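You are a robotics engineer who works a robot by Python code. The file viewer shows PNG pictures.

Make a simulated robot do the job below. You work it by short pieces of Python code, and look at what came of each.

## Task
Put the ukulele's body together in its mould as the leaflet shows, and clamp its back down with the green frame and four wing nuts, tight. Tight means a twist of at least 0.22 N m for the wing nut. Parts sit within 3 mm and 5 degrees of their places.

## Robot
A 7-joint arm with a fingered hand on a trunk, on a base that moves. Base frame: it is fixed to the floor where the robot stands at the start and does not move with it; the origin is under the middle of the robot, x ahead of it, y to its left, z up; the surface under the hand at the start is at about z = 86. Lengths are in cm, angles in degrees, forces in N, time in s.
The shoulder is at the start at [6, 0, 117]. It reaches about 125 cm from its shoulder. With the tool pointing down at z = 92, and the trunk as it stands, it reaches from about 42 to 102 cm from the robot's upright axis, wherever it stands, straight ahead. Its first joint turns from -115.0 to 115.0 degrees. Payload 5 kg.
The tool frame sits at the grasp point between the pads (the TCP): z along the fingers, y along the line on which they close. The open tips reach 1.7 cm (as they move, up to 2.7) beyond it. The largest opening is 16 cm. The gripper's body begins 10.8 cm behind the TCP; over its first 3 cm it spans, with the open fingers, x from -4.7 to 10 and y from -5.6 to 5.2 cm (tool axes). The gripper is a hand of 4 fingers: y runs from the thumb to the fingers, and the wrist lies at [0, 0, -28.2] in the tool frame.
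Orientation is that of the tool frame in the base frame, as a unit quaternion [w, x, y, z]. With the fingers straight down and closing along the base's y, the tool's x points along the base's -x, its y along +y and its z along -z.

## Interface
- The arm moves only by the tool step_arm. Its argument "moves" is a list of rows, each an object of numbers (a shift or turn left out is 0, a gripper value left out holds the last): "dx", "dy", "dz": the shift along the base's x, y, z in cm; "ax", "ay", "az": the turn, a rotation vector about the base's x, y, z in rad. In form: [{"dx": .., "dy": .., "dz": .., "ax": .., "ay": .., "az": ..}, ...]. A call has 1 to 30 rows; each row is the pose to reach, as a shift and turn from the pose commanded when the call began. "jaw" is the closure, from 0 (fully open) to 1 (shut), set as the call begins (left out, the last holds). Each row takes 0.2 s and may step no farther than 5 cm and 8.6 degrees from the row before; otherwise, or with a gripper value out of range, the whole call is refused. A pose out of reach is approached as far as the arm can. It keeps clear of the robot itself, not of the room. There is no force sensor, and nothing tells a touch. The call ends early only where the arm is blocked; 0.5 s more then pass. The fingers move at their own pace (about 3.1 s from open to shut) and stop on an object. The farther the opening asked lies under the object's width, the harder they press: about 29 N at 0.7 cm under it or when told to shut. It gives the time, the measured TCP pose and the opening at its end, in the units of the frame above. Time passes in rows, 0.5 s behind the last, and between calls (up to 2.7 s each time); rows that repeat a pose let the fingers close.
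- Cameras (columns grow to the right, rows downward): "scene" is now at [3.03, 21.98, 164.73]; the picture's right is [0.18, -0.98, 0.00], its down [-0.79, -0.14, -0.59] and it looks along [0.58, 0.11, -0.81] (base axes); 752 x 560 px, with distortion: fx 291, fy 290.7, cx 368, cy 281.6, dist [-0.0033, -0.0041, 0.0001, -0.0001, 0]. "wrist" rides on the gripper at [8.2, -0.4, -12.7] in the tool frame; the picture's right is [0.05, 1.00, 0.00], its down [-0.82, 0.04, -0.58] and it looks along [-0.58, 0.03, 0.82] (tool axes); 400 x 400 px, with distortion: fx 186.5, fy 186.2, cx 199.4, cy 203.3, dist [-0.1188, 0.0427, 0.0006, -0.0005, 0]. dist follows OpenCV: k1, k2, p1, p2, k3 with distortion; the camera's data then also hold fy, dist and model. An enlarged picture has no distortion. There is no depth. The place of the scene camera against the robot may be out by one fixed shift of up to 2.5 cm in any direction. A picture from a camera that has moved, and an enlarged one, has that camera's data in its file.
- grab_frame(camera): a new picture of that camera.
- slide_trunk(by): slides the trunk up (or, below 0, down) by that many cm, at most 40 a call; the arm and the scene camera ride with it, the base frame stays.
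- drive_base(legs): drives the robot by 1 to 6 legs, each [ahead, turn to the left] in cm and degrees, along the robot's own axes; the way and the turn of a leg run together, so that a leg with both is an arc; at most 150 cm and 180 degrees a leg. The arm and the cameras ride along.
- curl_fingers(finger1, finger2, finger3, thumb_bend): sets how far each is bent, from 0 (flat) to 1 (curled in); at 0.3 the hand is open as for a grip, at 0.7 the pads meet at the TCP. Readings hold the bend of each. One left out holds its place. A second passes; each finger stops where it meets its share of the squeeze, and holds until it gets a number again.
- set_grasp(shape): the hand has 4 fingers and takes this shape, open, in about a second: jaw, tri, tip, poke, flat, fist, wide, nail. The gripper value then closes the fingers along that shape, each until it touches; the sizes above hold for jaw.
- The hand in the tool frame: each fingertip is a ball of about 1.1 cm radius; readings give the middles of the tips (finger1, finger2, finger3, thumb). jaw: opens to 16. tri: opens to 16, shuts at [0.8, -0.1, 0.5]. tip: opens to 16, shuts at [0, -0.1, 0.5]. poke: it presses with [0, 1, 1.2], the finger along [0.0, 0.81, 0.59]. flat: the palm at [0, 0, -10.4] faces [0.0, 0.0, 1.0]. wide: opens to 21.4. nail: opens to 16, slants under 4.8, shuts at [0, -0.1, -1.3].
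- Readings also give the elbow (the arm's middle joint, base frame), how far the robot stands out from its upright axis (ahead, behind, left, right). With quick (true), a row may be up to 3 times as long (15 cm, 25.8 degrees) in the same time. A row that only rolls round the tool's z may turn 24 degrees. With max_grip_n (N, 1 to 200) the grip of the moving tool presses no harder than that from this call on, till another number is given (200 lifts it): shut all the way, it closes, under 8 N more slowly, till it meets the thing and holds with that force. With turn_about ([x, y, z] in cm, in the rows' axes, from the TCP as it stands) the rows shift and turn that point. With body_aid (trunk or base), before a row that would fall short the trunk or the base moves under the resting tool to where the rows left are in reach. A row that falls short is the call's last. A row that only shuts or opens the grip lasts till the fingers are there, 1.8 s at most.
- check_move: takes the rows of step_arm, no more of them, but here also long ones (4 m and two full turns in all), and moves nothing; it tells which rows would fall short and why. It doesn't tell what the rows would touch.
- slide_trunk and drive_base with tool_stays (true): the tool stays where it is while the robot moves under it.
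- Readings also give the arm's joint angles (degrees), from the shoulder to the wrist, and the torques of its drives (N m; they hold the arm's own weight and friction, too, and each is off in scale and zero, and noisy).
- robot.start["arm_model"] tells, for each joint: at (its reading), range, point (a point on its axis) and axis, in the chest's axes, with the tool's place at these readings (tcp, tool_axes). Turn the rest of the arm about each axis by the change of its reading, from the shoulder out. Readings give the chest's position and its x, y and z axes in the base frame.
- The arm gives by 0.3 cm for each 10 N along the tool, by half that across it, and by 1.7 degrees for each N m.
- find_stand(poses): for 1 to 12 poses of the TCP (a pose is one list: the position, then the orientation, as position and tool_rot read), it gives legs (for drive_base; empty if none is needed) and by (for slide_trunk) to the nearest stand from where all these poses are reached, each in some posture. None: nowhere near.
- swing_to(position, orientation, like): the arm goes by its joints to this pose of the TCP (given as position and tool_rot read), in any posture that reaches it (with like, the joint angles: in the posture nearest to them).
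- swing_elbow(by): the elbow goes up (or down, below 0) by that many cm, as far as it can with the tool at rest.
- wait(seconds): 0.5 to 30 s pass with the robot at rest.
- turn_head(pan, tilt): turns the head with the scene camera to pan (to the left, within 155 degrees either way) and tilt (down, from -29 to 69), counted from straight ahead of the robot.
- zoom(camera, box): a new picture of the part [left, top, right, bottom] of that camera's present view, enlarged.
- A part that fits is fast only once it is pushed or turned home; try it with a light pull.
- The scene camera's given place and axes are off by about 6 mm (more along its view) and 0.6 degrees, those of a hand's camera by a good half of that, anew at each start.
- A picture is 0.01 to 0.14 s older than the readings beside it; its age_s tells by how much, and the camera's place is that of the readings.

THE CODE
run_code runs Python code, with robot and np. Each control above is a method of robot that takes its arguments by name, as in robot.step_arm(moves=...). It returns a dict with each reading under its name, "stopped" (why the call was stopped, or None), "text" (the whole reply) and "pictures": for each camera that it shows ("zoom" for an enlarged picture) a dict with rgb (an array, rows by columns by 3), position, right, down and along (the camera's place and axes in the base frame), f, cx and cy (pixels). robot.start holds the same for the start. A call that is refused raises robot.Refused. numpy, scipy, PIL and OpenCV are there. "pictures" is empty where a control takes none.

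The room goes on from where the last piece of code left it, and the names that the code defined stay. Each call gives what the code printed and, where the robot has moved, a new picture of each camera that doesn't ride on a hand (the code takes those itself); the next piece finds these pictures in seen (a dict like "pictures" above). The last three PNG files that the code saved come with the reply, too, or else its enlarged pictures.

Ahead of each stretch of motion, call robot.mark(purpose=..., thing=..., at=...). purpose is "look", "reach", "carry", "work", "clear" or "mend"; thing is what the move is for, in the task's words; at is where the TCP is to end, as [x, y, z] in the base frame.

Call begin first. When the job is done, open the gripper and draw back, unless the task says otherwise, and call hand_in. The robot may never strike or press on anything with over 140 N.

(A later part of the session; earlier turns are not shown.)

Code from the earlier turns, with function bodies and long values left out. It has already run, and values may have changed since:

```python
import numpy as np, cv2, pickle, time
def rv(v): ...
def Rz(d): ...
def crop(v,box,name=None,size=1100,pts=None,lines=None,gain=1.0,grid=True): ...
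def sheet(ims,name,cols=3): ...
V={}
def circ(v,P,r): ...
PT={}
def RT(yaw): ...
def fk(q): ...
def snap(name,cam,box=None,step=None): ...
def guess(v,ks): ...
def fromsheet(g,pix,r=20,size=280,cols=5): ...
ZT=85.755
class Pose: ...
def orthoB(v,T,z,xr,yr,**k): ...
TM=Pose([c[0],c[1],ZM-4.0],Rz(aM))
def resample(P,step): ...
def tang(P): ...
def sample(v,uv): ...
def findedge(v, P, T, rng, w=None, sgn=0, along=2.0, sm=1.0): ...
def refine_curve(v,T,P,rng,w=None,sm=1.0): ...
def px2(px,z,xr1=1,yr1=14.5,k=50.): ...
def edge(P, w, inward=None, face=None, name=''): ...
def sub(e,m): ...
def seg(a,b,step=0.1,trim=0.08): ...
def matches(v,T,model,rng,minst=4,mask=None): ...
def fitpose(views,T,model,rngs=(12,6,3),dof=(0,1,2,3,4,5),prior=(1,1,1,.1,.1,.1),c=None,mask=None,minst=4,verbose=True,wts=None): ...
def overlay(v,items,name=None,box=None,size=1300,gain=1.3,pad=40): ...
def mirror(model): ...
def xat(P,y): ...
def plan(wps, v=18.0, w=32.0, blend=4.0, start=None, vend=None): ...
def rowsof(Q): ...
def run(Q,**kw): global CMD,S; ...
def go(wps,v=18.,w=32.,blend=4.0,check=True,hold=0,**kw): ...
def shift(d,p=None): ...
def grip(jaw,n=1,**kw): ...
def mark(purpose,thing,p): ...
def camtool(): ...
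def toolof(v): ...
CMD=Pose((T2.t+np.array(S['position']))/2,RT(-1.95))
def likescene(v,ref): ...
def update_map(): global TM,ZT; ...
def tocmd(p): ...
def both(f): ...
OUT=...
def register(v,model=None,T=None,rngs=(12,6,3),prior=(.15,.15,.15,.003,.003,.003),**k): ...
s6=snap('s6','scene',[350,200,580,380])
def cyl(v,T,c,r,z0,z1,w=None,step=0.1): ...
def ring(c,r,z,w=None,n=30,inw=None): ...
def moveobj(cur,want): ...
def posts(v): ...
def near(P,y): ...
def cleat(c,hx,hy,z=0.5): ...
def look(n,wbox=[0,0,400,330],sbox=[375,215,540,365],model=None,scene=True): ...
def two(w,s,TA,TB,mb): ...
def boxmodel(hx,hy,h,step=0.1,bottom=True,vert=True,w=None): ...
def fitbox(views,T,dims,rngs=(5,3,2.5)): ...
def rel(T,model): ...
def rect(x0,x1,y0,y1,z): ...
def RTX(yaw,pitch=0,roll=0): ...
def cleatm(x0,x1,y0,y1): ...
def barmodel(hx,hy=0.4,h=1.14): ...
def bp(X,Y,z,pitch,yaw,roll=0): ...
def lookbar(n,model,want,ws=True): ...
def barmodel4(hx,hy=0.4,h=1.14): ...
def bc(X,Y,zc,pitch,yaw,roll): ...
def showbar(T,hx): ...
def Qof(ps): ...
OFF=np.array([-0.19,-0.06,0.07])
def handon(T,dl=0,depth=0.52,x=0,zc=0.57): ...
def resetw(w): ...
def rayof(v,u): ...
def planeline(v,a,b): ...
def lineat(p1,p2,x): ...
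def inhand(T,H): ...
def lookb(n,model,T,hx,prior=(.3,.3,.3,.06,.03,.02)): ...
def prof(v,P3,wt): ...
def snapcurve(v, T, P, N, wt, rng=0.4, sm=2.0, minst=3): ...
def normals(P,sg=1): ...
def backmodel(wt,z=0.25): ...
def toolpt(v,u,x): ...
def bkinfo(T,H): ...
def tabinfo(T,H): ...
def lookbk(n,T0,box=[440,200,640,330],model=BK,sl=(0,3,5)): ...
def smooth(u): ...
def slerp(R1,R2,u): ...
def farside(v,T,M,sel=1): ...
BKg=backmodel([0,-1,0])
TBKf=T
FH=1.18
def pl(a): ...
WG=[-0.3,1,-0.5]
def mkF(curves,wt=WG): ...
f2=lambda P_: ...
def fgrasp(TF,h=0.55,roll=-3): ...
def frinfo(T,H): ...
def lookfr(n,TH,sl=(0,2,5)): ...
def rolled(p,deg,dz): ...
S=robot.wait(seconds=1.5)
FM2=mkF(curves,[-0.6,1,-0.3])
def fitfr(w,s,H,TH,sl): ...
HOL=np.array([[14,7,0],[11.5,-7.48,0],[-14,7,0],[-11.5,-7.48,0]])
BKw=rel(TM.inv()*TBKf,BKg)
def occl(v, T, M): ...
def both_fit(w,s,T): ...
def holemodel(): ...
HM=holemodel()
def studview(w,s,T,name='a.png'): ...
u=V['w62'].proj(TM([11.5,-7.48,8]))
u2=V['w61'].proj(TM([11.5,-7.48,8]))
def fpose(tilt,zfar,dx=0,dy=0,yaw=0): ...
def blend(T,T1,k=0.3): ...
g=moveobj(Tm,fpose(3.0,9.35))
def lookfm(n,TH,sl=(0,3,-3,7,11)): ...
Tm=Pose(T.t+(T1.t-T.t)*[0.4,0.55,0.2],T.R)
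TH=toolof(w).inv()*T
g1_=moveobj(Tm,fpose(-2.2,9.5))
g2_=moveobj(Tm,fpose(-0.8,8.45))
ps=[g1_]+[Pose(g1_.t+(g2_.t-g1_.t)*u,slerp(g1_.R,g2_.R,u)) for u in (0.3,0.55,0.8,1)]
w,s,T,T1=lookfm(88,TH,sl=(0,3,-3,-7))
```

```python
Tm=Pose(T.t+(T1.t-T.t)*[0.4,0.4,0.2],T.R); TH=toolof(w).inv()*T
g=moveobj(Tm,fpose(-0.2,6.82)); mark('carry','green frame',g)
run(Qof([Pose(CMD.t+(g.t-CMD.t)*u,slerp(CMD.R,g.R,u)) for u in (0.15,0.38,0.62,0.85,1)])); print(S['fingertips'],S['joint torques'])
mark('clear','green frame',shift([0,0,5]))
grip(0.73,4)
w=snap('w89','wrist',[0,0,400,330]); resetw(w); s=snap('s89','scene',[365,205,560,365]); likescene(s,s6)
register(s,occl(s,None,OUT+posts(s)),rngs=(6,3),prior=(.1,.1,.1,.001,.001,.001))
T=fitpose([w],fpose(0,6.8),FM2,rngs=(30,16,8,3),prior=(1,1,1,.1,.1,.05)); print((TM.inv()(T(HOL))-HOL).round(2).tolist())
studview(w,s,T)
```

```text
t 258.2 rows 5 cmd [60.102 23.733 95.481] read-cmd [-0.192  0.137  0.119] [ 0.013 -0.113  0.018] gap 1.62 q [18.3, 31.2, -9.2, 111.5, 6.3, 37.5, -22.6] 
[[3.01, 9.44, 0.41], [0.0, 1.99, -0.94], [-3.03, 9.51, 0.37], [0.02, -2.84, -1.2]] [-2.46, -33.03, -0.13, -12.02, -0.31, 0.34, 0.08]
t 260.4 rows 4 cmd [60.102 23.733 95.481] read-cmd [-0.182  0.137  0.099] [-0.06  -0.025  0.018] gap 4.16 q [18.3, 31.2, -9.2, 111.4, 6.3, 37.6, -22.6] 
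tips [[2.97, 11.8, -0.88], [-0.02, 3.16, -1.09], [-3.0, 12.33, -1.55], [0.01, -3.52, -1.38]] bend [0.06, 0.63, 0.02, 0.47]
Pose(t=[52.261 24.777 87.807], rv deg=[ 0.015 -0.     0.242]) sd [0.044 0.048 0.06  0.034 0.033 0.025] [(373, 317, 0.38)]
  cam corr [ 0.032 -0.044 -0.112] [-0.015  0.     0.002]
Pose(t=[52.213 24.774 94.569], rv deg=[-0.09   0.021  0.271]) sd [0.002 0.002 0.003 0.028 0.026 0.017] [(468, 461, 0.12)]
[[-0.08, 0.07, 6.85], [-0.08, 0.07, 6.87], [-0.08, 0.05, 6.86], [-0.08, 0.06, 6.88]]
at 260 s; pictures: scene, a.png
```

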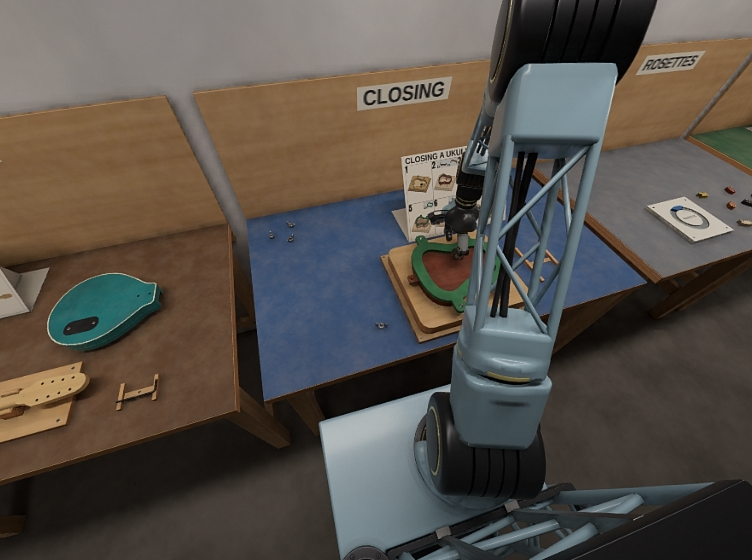

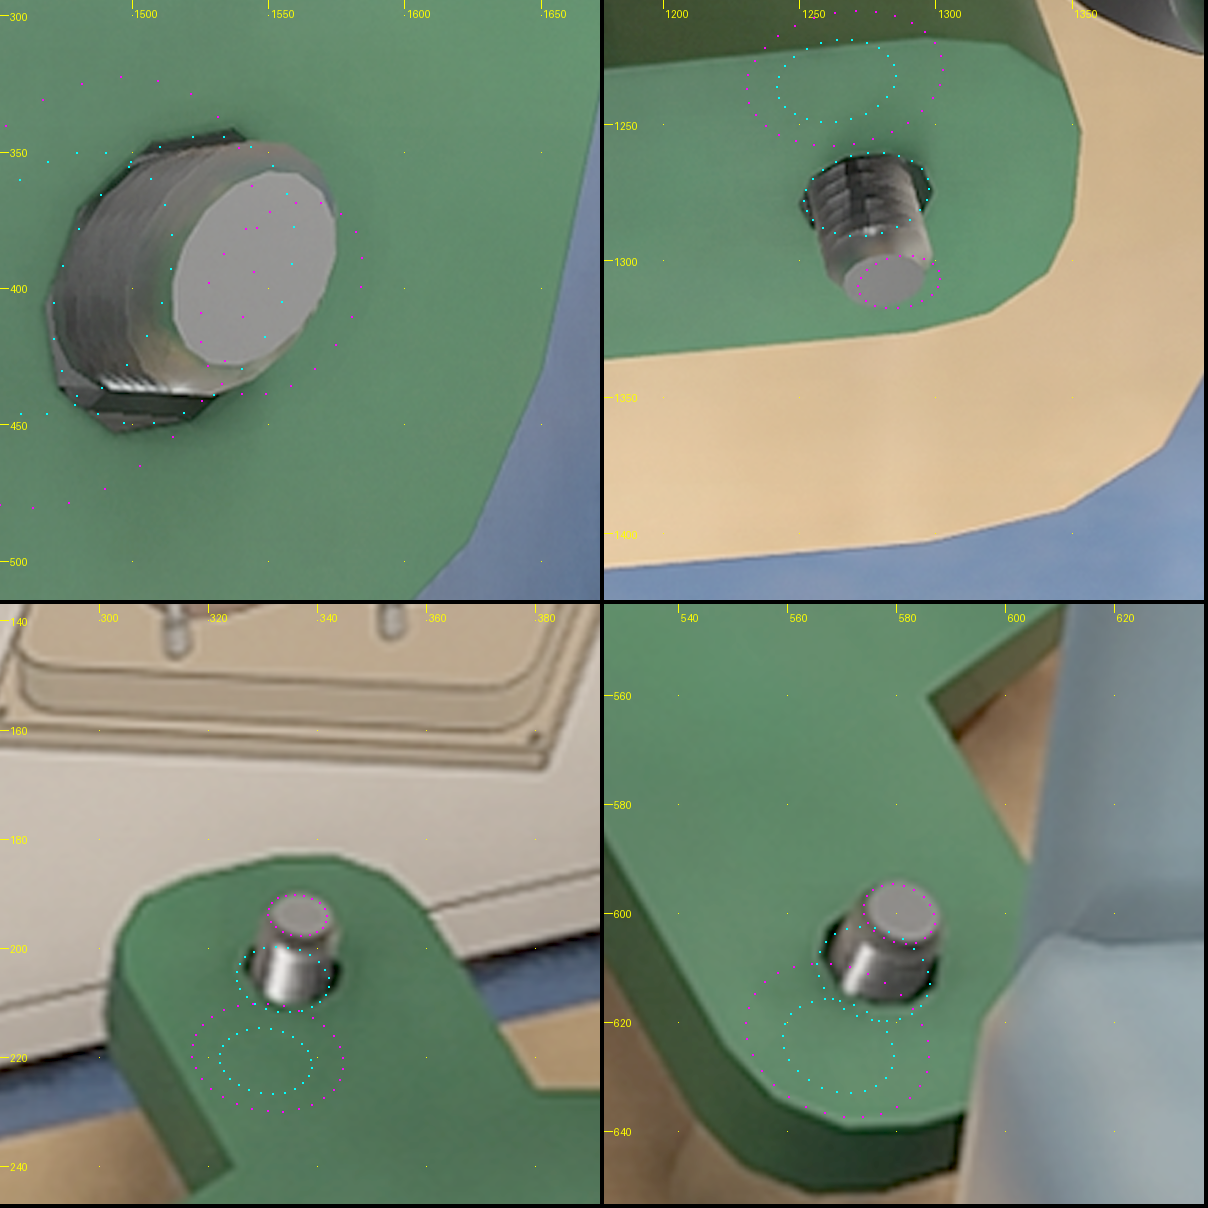

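```python
TFf=TM*Pose([0,0,6.8],np.eye(3))
ims=[]
for k in ('w28','w29','w52','w77','w81','w53','s80','s53'):
    v=V[k]
    for n in range(4):
        P_=PT['nut%d'%n]; u=v.proj(P_); d=np.linalg.norm(P_-v.pos); r=v.f*3.2/max(1,(v.R@(P_-v.pos))[2])
        if (v.R@(P_-v.pos))[2]>0 and 0<u[0]<v.img.shape[1] and 0<u[1]<v.img.shape[0] and r>55: ims.append((r,k,n,crop(v,[u[0]-r,u[1]-r,u[0]+r,u[1]+r],size=450,gain=1.5)))
ims.sort(key=lambda a:-a[0]); print([(round(a[0]),a[1],a[2]) for a in ims])
sheet([a[3] for a in ims[:12]],'a.png',4)
v=V['w62']; crop(v,[430,1200,1450,1560],'b.png',size=1600,grid=False)
```

```text
[(183, 'w28', 1), (173, 'w29', 3), (164, 'w28', 2), (142, 'w28', 3), (122, 'w52', 0), (104, 'w53', 1), (94, 'w53', 2), (91, 'w81', 0), (90, 'w53', 3), (63, 's80', 0), (63, 's53', 0), (57, 'w52', 1)]
at 260 s; pictures: a.png, b.png
```

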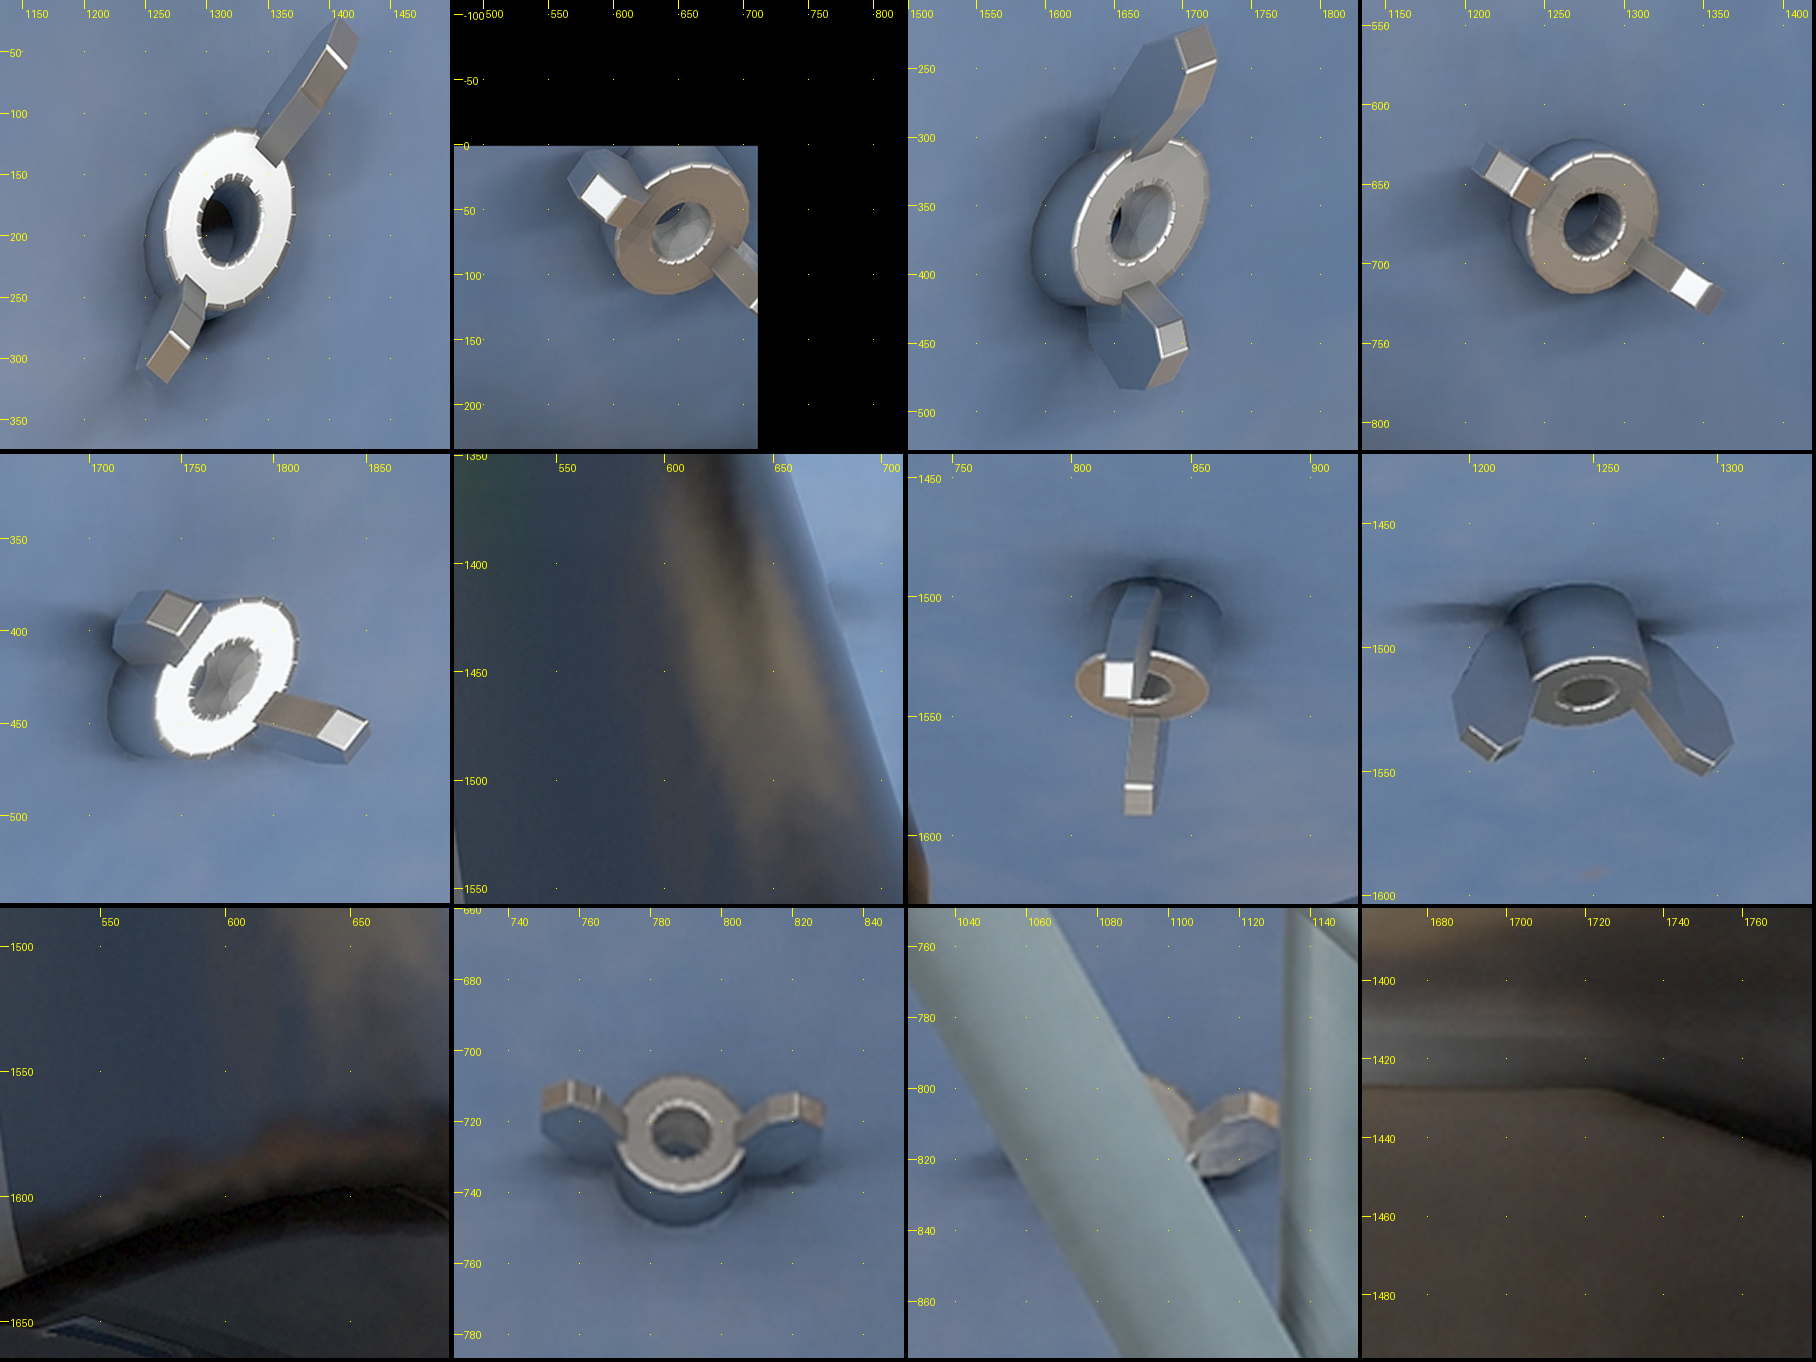

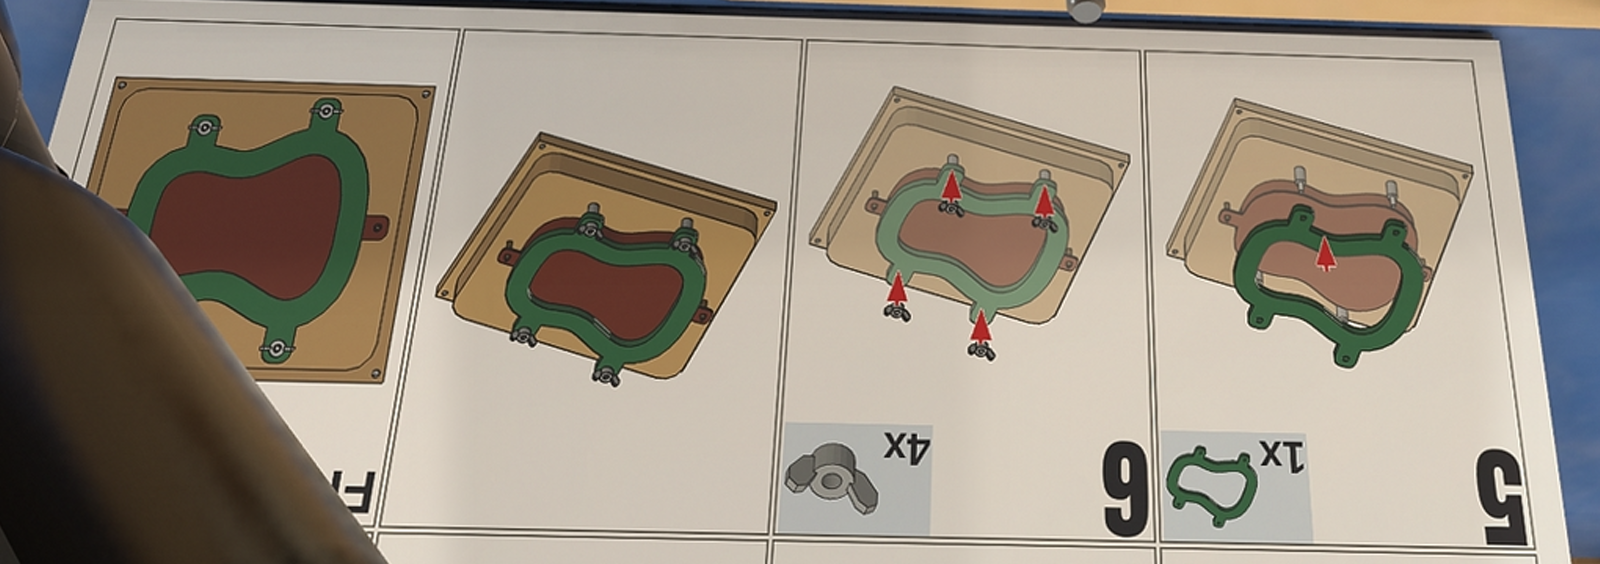

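```python
def tri2(obs):
    A=np.zeros((3,3)); b=np.zeros(3)
    for v,u in obs:
        d=rayof(v,u); M=np.eye(3)-np.outer(d,d); A+=M; b+=M@v.pos
    X=np.linalg.solve(A,b); return X,[np.round(v.proj(X)-u,1).tolist() for v,u in obs]
c,e=tri2([(V['w52'],(1774,427)),(V['s80'],(788.3,722))]); print(c,e)
a,e=tri2([(V['w52'],(1838,455)),(V['s80'],(759,711.5))]); print(a,e)
b,e=tri2([(V['w52'],(1743,390)),(V['s80'],(821.5,715))]); print(b,e)
print(np.linalg.norm(a-b),(a+b)/2,np.degrees(np.arctan2(*(a-b)[1::-1])))
c2,e=tri2([(V['w28'],(1670,362)),(V['w53'],(830,1537))]); print(c2,e)
v=V['w28']
sheet([crop(v,[1570,200,1750,500],size=1000,gain=1.5),crop(V['w81'],[1180,1460,1320,1570],size=1000,gain=1.5)],'a.png',2)
```

```text
[43.618 53.176 87.07 ] [[0.0, 0.1], [0.0, 0.0]]
[44.153 54.568 87.947] [[0.2, 0.8], [0.3, 0.3]]
[43.033 51.576 87.819] [[1.1, 4.1], [1.5, 1.4]]
3.197451246014127 [43.593 53.072 87.883] 69.48356206993249
[92.506 80.965 87.048] [[2.0, 0.3], [-0.7, -0.8]]
at 260 s; pictures: none, as the robot has not moved
```

```python
ims=[crop(V['w28'],[1570,200,1750,500],size=1000,gain=1.5),crop(V['w81'],[1180,1460,1320,1570],size=1000,gain=1.5)]
from PIL import Image
o=Image.new('RGB',(sum(i.size[0] for i in ims)+10,1000)); x=0
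for i in ims: o.paste(i,(x,0)); x+=i.size[0]+10
o.save('n.png')
```

```text
at 260 s; pictures: n.png
```

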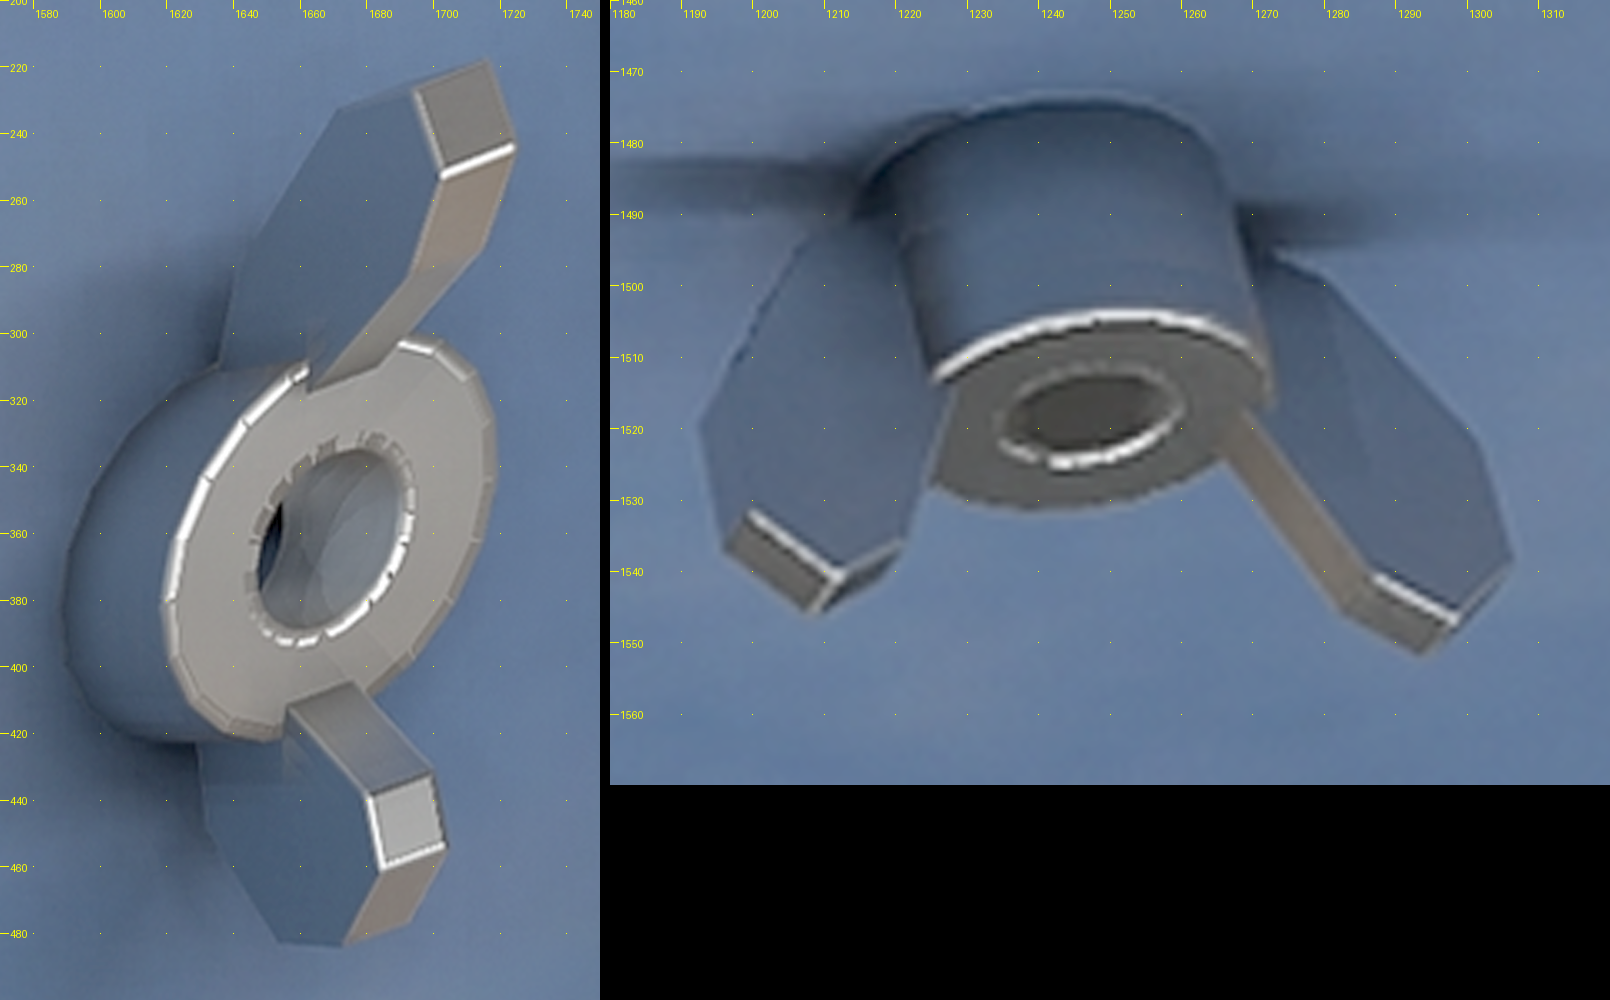

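```python
from scipy.optimize import least_squares
v=V['w28']
# wing A (top of picture): left-face vertices root-top, shoulder, top-inner, top-outer, outer, low ; right-face some
A_l=[(1662,318),(1693,282),(1702.5,253.5),(1694.5,227.5),(1671,233),(1644,278)]; A_r=[(1683,309.5),(1715,273),(1724.5,244),(1716.5,218)]
B_l=[(1656,411.5),(1680.5,438.5),(1684.5,460.5),(1673,483.5),(1653.5,482.5),(1632,447)]; B_r=[(1676,404),(1700,432),(1703.5,453.5),(1693.5,476.5)]
def resid(p):
    x,y,yw,t=p[:4]; rz=p[4:].reshape(-1,2).copy(); rz[0,1]=1.16; Tn=Pose([x,y,ZT],Rz(yw)); out=[]
    for L,sx,sy in ((A_l,1,1),(A_r,1,-1),(B_l,-1,1),(B_r,-1,-1)):
        for k,u in enumerate(L): out+=list(v.proj(Tn([sx*rz[k,0],sy*t/2,rz[k,1]]))-u)
    out+=list(v.proj(Tn([0,0,1.16]))-[1669.5,361.5])
    return out
best=None
for yw in (0,90,180,270):
  for t in (0.35,-0.35):
    r=least_squares(resid,np.r_[92.5,80.9,yw,t,[.8,1.16,1.3,1.8,1.75,2,2.15,1.7,2.0,1.1,1.3,.4]])
    if best is None or r.cost<best.cost: best=r
print(best.cost,best.x[:4],best.x[4:].reshape(-1,2).round(2))
Tn=Pose([best.x[0],best.x[1],ZT],Rz(best.x[2]))
for u,z in (((1619,378),1.12),((1718.5,330),1.12),((1700,299),1.12),((1636,420),1.12),((1588.5,385),0),((1647,372),1.16),((1692,345),1.16)): print(np.linalg.norm(Tn.inv()(v.onz(np.array(u,float),ZT+z))[:2]).round(3),end=' ')
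```

```text
5.344075003588112 [92.484 80.899  4.81  -0.38 ] [[  -0.75 1600.37]
 [  -1.21    1.96]
 [  -1.59    2.14]
 [  -1.98    1.87]
 [  -1.99    1.23]
 [  -1.4     0.49]]
0.938 0.954 0.968 0.959 0.892 0.421 0.438
at 260 s; pictures: none, as the robot has not moved
```

```python
WN=[1,-0.3,-0.7]
WP=np.array([[0.80,1.25],[1.21,1.96],[1.59,2.14],[1.98,1.87]]); NR=0.955; NH=1.15
def nutmodel(v,T,wt=WN,ring_=True):
    c=T.inv()(v.pos); M=[]
    for sx in (1,-1):
        for k in range(3):
            a,b=WP[k],WP[k+1]; n=np.array([-(b[1]-a[1])*sx,0,(b[0]-a[0])]); n=n/np.linalg.norm(n); mid=np.array([sx*(a[0]+b[0])/2,0,(a[1]+b[1])/2]); d=(c-mid)/np.linalg.norm(c-mid)
            if n@d<0.25: continue
            u=np.linspace(0.45 if k==0 else 0.15,0.85,7)
            for sy in (1,-1):
                M.append(edge(np.c_[sx*(a[0]+(b[0]-a[0])*u),np.full(7,sy*0.19),a[1]+(b[1]-a[1])*u],wt,[0,-sy,0]))
    if ring_:
        for a0 in (0,180):
            a=np.radians(a0+np.linspace(22,158,28)); Pp=np.c_[NR*np.cos(a),NR*np.sin(a),np.full(28,NH-0.03)]
            # hide ring points behind a wing
            tt=-Pp[:,1]/(c[1]-Pp[:,1]); X=Pp+(c-Pp)*tt[:,None]; hid=(tt>0)&(abs(X[:,0])>0.6)&(abs(X[:,0])<2.2)&(X[:,2]<2.45)
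            e=edge(Pp,wt,-np.c_[np.cos(a),np.sin(a),0*a])
            if (~hid).sum()>2: M.append(sub(e,~hid))
    return M
def nutdraw():
    M=[]; prof_=np.array([[0.75,1.16],[1.21,1.96],[1.59,2.14],[1.98,1.87],[1.99,1.23],[1.4,0.49]])
    for sx in (1,-1):
        for sy in (1,-1): M.append(edge(resample(np.c_[sx*prof_[:,0],np.full(6,sy*.19),prof_[:,1]],0.08),WN))
    a=np.linspace(0,2*np.pi,50)
    for r,z in ((NR,NH),(0.43,NH),(0.92,0)): M.append(edge(np.c_[r*np.cos(a),r*np.sin(a),np.full(50,z)],WN))
    return M
ND=nutdraw(); TN={}
s=V['s80']; ims=[]
for n,yw in enumerate((69,-35,5,57)):
    best=None
    for y in range(0,180,10):
        T0=Pose([*(PT['nut%d'%n][:2]+[0.03,-0.07]),ZT],Rz(y)); M=nutmodel(s,T0)
        Tt=fitpose([s],T0,M,rngs=(4,3,2),dof=(0,1,5),prior=(.3,.3,.3,.1,.1,.1),verbose=False); m=matches(s,Tt,M[:-2],1.2); k=len(m[0]) if m is not None else 0
        if best is None or k>best[0]: best=(k,Tt)
    TN[n]=best[1]; print(n,best)
    u=s.proj(TN[n]([0,0,1])); ims.append(overlay(s,[(TN[n],ND)],box=[u[0]-50,u[1]-50,u[0]+50,u[1]+50],size=450,gain=1.5))
for k,n in (('w28',1),('w28',2),('w28',3),('w52',0)):
    v=V[k]; Tt=fitpose([v],TN[n],nutmodel(v,TN[n]),rngs=(12,6,3),dof=(0,1,2,5),prior=(.3,.3,.3,.1,.1,.1))
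    u=v.proj(Tt([0,0,1])); ims.append(overlay(v,[(Tt,ND)],box=[u[0]-160,u[1]-160,u[0]+160,u[1]+160],size=450,gain=1.5))
sheet(ims,'a.png',4)
```

```text
0 (84, Pose(t=[43.58  53.182 85.901], rv deg=[ 0.     0.    69.094]))
1 (63, Pose(t=[88.5   74.13  85.901], rv deg=[  0.      0.    135.541]))
2 (28, Pose(t=[92.489 80.802 85.901], rv deg=[0.    0.    4.229]))
3 (63, Pose(t=[96.304 72.833 85.901], rv deg=[ 0.     0.    48.727]))
Pose(t=[88.506 74.279 85.732], rv deg=[  0.      0.    136.039]) sd [0.009 0.029 0.083 0.    0.    0.205] [(125, 125, 0.34)]
Pose(t=[92.491 80.949 85.839], rv deg=[0.    0.    4.793]) sd [0.011 0.057 0.085 0.    0.    0.209] [(126, 119, 0.3)]
Pose(t=[96.377 72.964 85.804], rv deg=[ 0.     0.    48.627]) sd [0.032 0.031 0.11  0.    0.    0.224] [(126, 126, 0.38)]
Pose(t=[43.591 53.312 85.71 ], rv deg=[ 0.     0.    69.002]) sd [0.008 0.092 0.136 0.    0.    0.221] [(113, 113, 0.32)]
at 260 s; pictures: a.png
```

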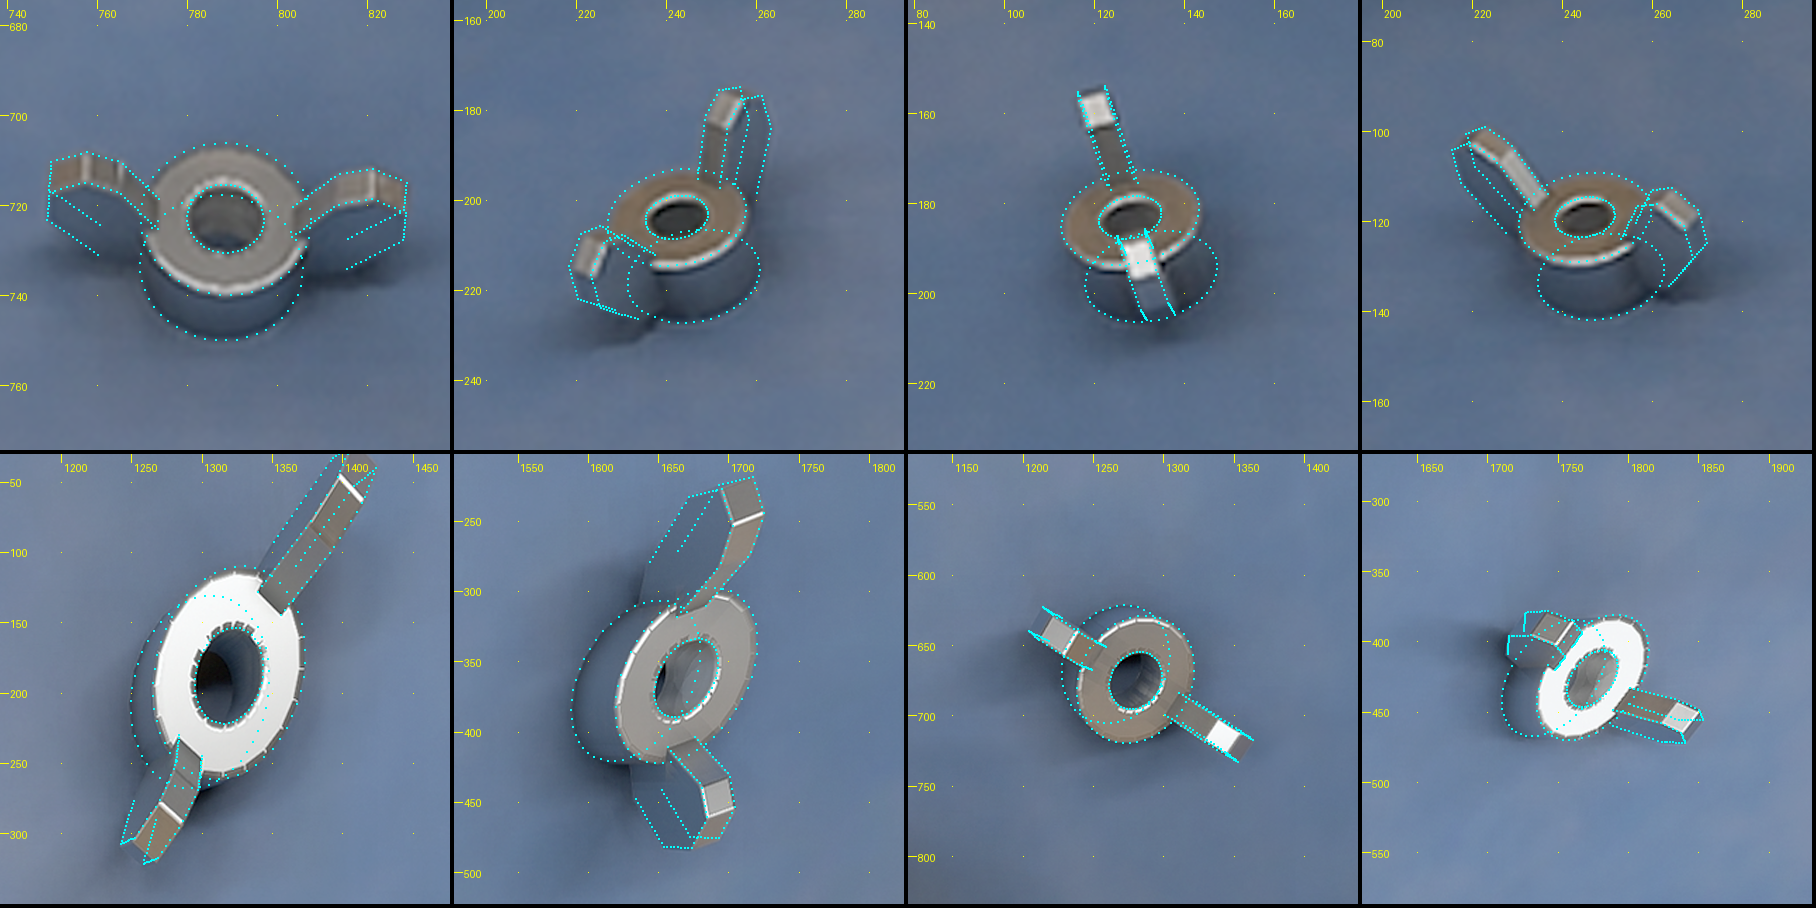

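```python
NZ=2.12
def ngrasp(Tn,yaw): R=RT(yaw); return Pose(Tn([0,0,NZ])-R@[0,-0.1,0],R)
G=tocmd(ngrasp(TN[0],69.1-90)); hov=Pose(G.t+[0,0,3.0],G.R)
up=Pose([58.5,26.5,101.5],RT(-92))
print(robot.check_move(moves=rowsof(Qof([up,hov,G])))['text'])
mark('clear','green frame',up); go([shift([0,0,3]),up],v=12,blend=2)
S=robot.set_grasp(shape='jaw')
mark('reach','wing nut',hov)
go([Pose([44.5,51.5,100],G.R),hov],v=20,w=40,blend=5,jaw=0.675,max_grip_n=200,hold=1); print(S['fingertips'])
def looknut(n,Tn,dof=(0,1,2,5),rngs=(16,8,4,3),wt=WN,box=[100,110,300,290],prior=(.3,.3,.15,.05,.05,.1)):
    w=snap('w%s'%n,'wrist',box); resetw(w); H=toolof(w)
    T=fitpose([w],Tn,nutmodel(w,Tn,wt),rngs=rngs,dof=dof,prior=prior)
    r=H.inv()*T; print('nut base in tool',r.t.round(3),'axis',np.degrees(r.R[:2,2]).round(1),'wing dir',round(np.degrees(np.arctan(r.R[0,0]/r.R[1,0])),1))
    u=w.proj(T([0,0,1])); overlay(w,[(T,ND)],'a.png',box=[u[0]-330,u[1]-230,u[0]+330,u[1]+230],size=1100,gain=1.5)
    return w,T,H
w,T,H=looknut(90,TN[0])
```

```text
every row is in reach
fingertips at the last pose, as now bent (base frame): [[45.1, 65.4, 88.9], [44.8, 56.3, 89.1], [50.9, 63.8, 89.5], [42.4, 50.0, 89.4]]
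t 261.9 rows 5 cmd [ 58.5  26.5 101.5] read-cmd [-0.15  0.01  0.06] [-0.082 -0.08   0.217] gap 4.16 q [18.4, 23.9, -7.3, 114.0, 4.2, 42.3, -28.3] 
t 266.1 rows 15 cmd [43.805 53.335 90.951] read-cmd [-0.245  0.015  0.059] [-0.    -0.     0.034] gap 5.18 q [4.3, 20.2, 8.4, 144.5, -10.7, 15.7, -57.0] 
[[3.0, 3.65, 0.59], [0.03, 3.63, 0.61], [-3.03, 3.59, 0.59], [0.02, -3.8, 0.41]]
Pose(t=[43.564 53.186 85.875], rv deg=[ 0.     0.    69.316]) sd [0.04  0.015 0.079 0.    0.    0.228] [(115, 115, 0.23)]
nut base in tool [-0.062 -0.096  5.158] axis [-0. -0.] wing dir 0.2
at 266 s; pictures: scene, a.png
```

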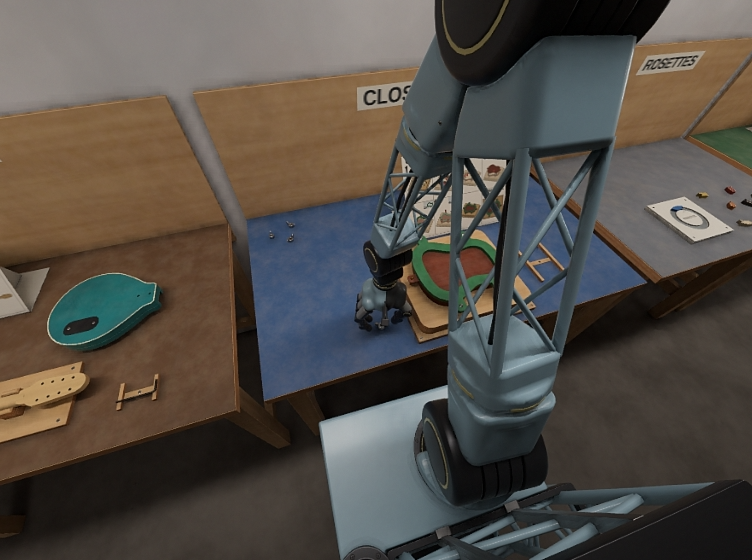

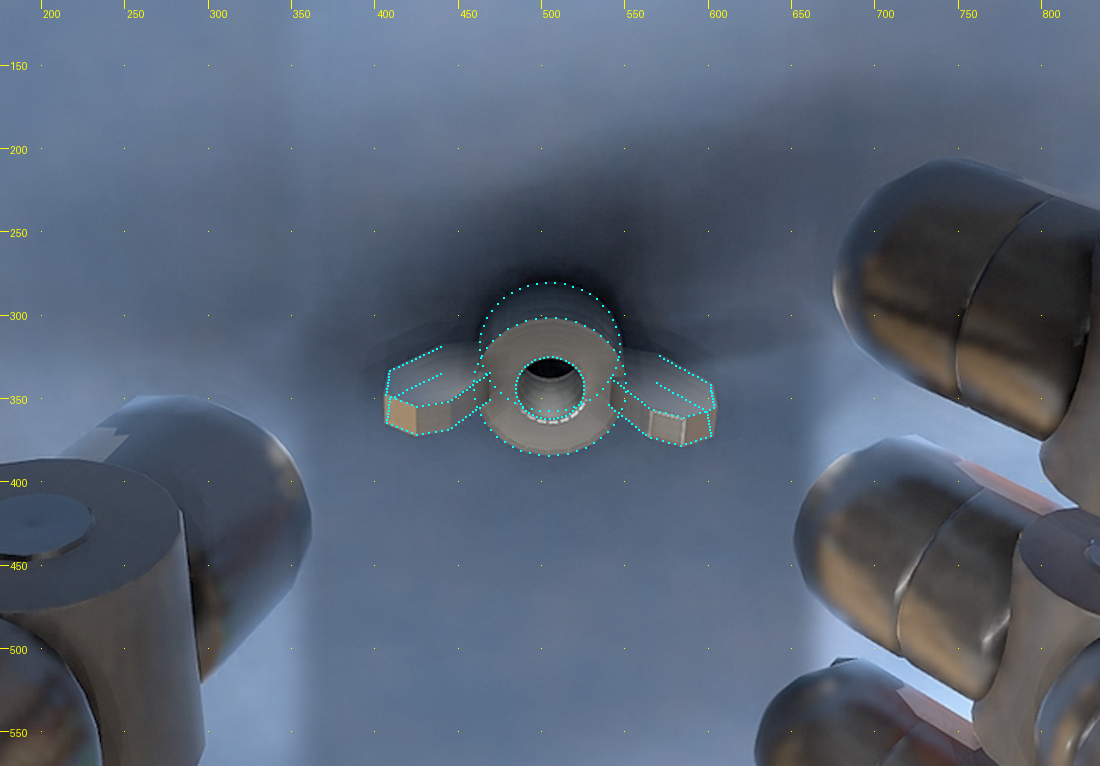

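```python
yw=np.degrees(np.arctan2(T.R[1,0],T.R[0,0]))-90
g=moveobj(H,ngrasp(T,yw)); mark('reach','wing nut',g); go([g],v=5)
w,T,H=looknut(91,T)
```

```text
t 267.5 rows 5 cmd [43.864 53.318 87.913] read-cmd [-0.044 -0.008  0.027] [-0.    -0.    -0.165] gap 5.19 q [2.0, 24.7, 5.8, 144.5, -12.5, 11.3, -55.3] 
Pose(t=[43.648 53.179 85.85 ], rv deg=[ 0.     0.    69.228]) sd [0.039 0.015 0.063 0.    0.    0.241] [(103, 96, 0.21)]
nut base in tool [ 0.016 -0.103  2.129] axis [-0. -0.] wing dir 0.0
at 267 s; pictures: scene, a.png
```

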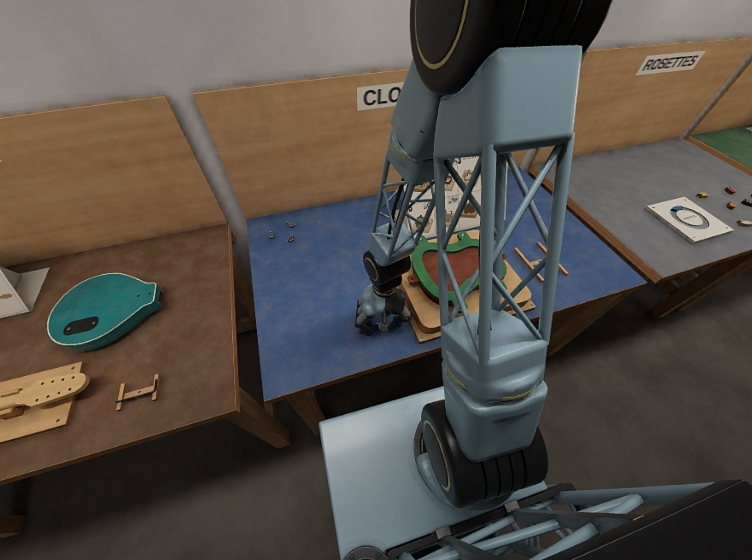

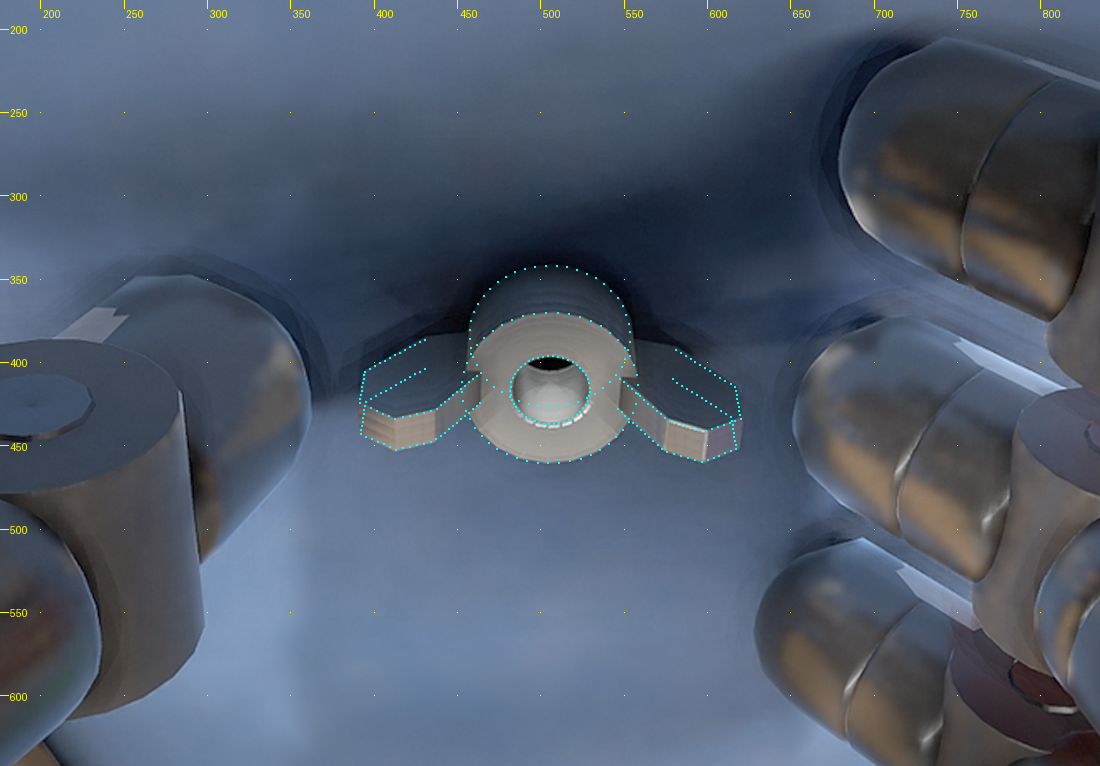

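```python
grip(1.0,8,max_grip_n=7)
TH=H.inv()*T
mark('carry','wing nut',shift([0,0,3]))
run(Qof([shift([0,0,z]) for z in (0.4,1.2,2.4,3.5)])); print(S['fingertips'])
w,T,H=looknut(92,Pose(CMD.t+OFF,CMD.R)*TH,dof=(0,1,2,3,4,5))
```

```text
t 270.2 rows 8 cmd [43.864 53.318 87.913] read-cmd [-0.054  0.002  0.047] [-0.    -0.    -0.165] gap 2.4 q [1.9, 24.6, 5.8, 144.5, -12.5, 11.2, -55.3] 
tips [[2.98, 0.73, 0.47], [0.01, 2.98, 0.68], [-3.03, 0.42, 0.52], [-0.06, -2.93, 0.25]] bend [0.71, 0.6, 0.72, 0.61]
t 271.5 rows 4 cmd [43.864 53.318 91.413] read-cmd [-0.144 -0.118  0.077] [-0.    -0.    -0.165] gap 2.26 q [5.0, 19.4, 9.1, 144.4, -10.7, 16.7, -57.1] 
[[2.96, 0.57, 0.5], [0.01, 2.98, 0.68], [-3.03, 0.42, 0.52], [-0.06, -2.93, 0.25]]
Pose(t=[43.715 53.259 89.347], rv deg=[-2.007  0.533 69.869]) sd [0.042 0.029 0.061 1.046 0.584 0.72 ] [(126, 126, 0.29)]
nut base in tool [-0.045  0.066  2.157] axis [1.3 1.5] wing dir 0.6
at 271 s; pictures: scene, a.png
```

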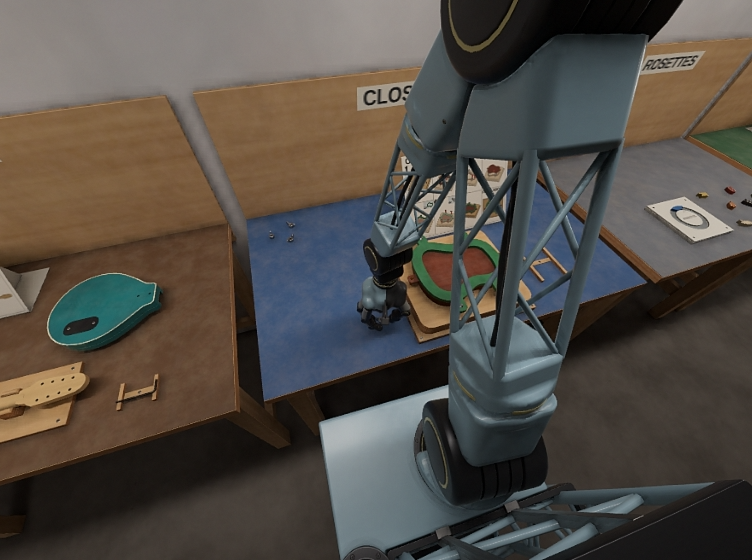

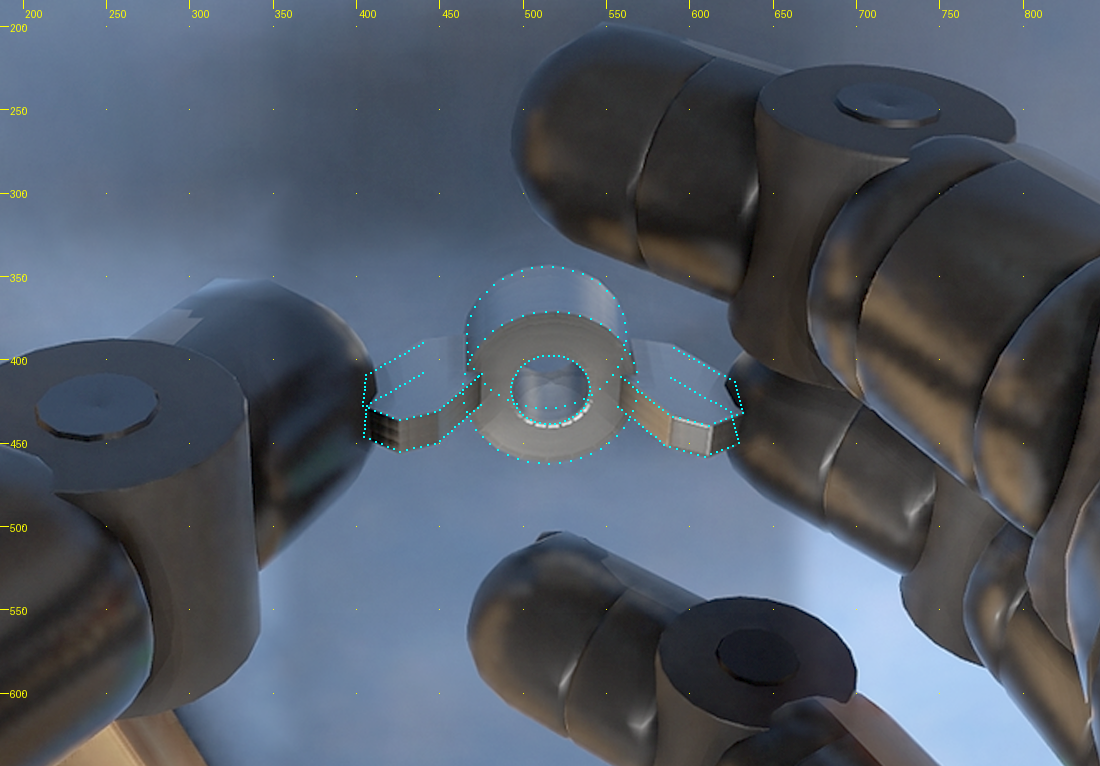

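```python
TH=H.inv()*T
STUD=[np.array(p) for p in ([-11.5,-7.48,0],[14,7,0],[-14,7,0],[11.5,-7.48,0])]; ZS=8.84
def overstud(k,zb,yaw,th=None):
    R=RT(yaw); c=(th if th is not None else TH).t
    return Pose(TM(STUD[k]+[0,0,zb])-R@c,R)
hov=tocmd(overstud(0,ZS+2.0,28))
mark('carry','wing nut',hov)
go([Pose([43.5,51,101.5],RT(-12)),Pose(hov.t+[0,2,1.5],hov.R),hov],v=20,w=35,blend=4,hold=1)
FMm=rel(TM.inv()*TFf,FM2)
def studring(k,wt=[1,-0.5,1]):
    a=np.linspace(0,2*np.pi,40); return [edge(np.c_[STUD[k][0]+0.3*np.cos(a),STUD[k][1]+0.3*np.sin(a),np.full(40,ZS)],wt,-np.c_[np.cos(a),np.sin(a),0*a])]
w=snap('w93','wrist',[0,0,400,330]); resetw(w); H=toolof(w)
print(S['joint angles'])
overlay(w,[(H*TH,ND),(TM,FMm+studring(0))],'a.png',box=[0,0,2100,1740])
```

```text
t 274.7 rows 15 cmd [ 41.007  17.166 100.634] read-cmd [-0.217 -0.126 -0.004] [ 0.    -0.    -0.233] gap 2.21 q [48.8, 17.1, 6.0, 126.6, -3.0, 36.4, -160.3] 
[48.8, 17.1, 6.0, 126.6, -3.0, 36.4, -160.3]
at 275 s; pictures: scene, a.png
```

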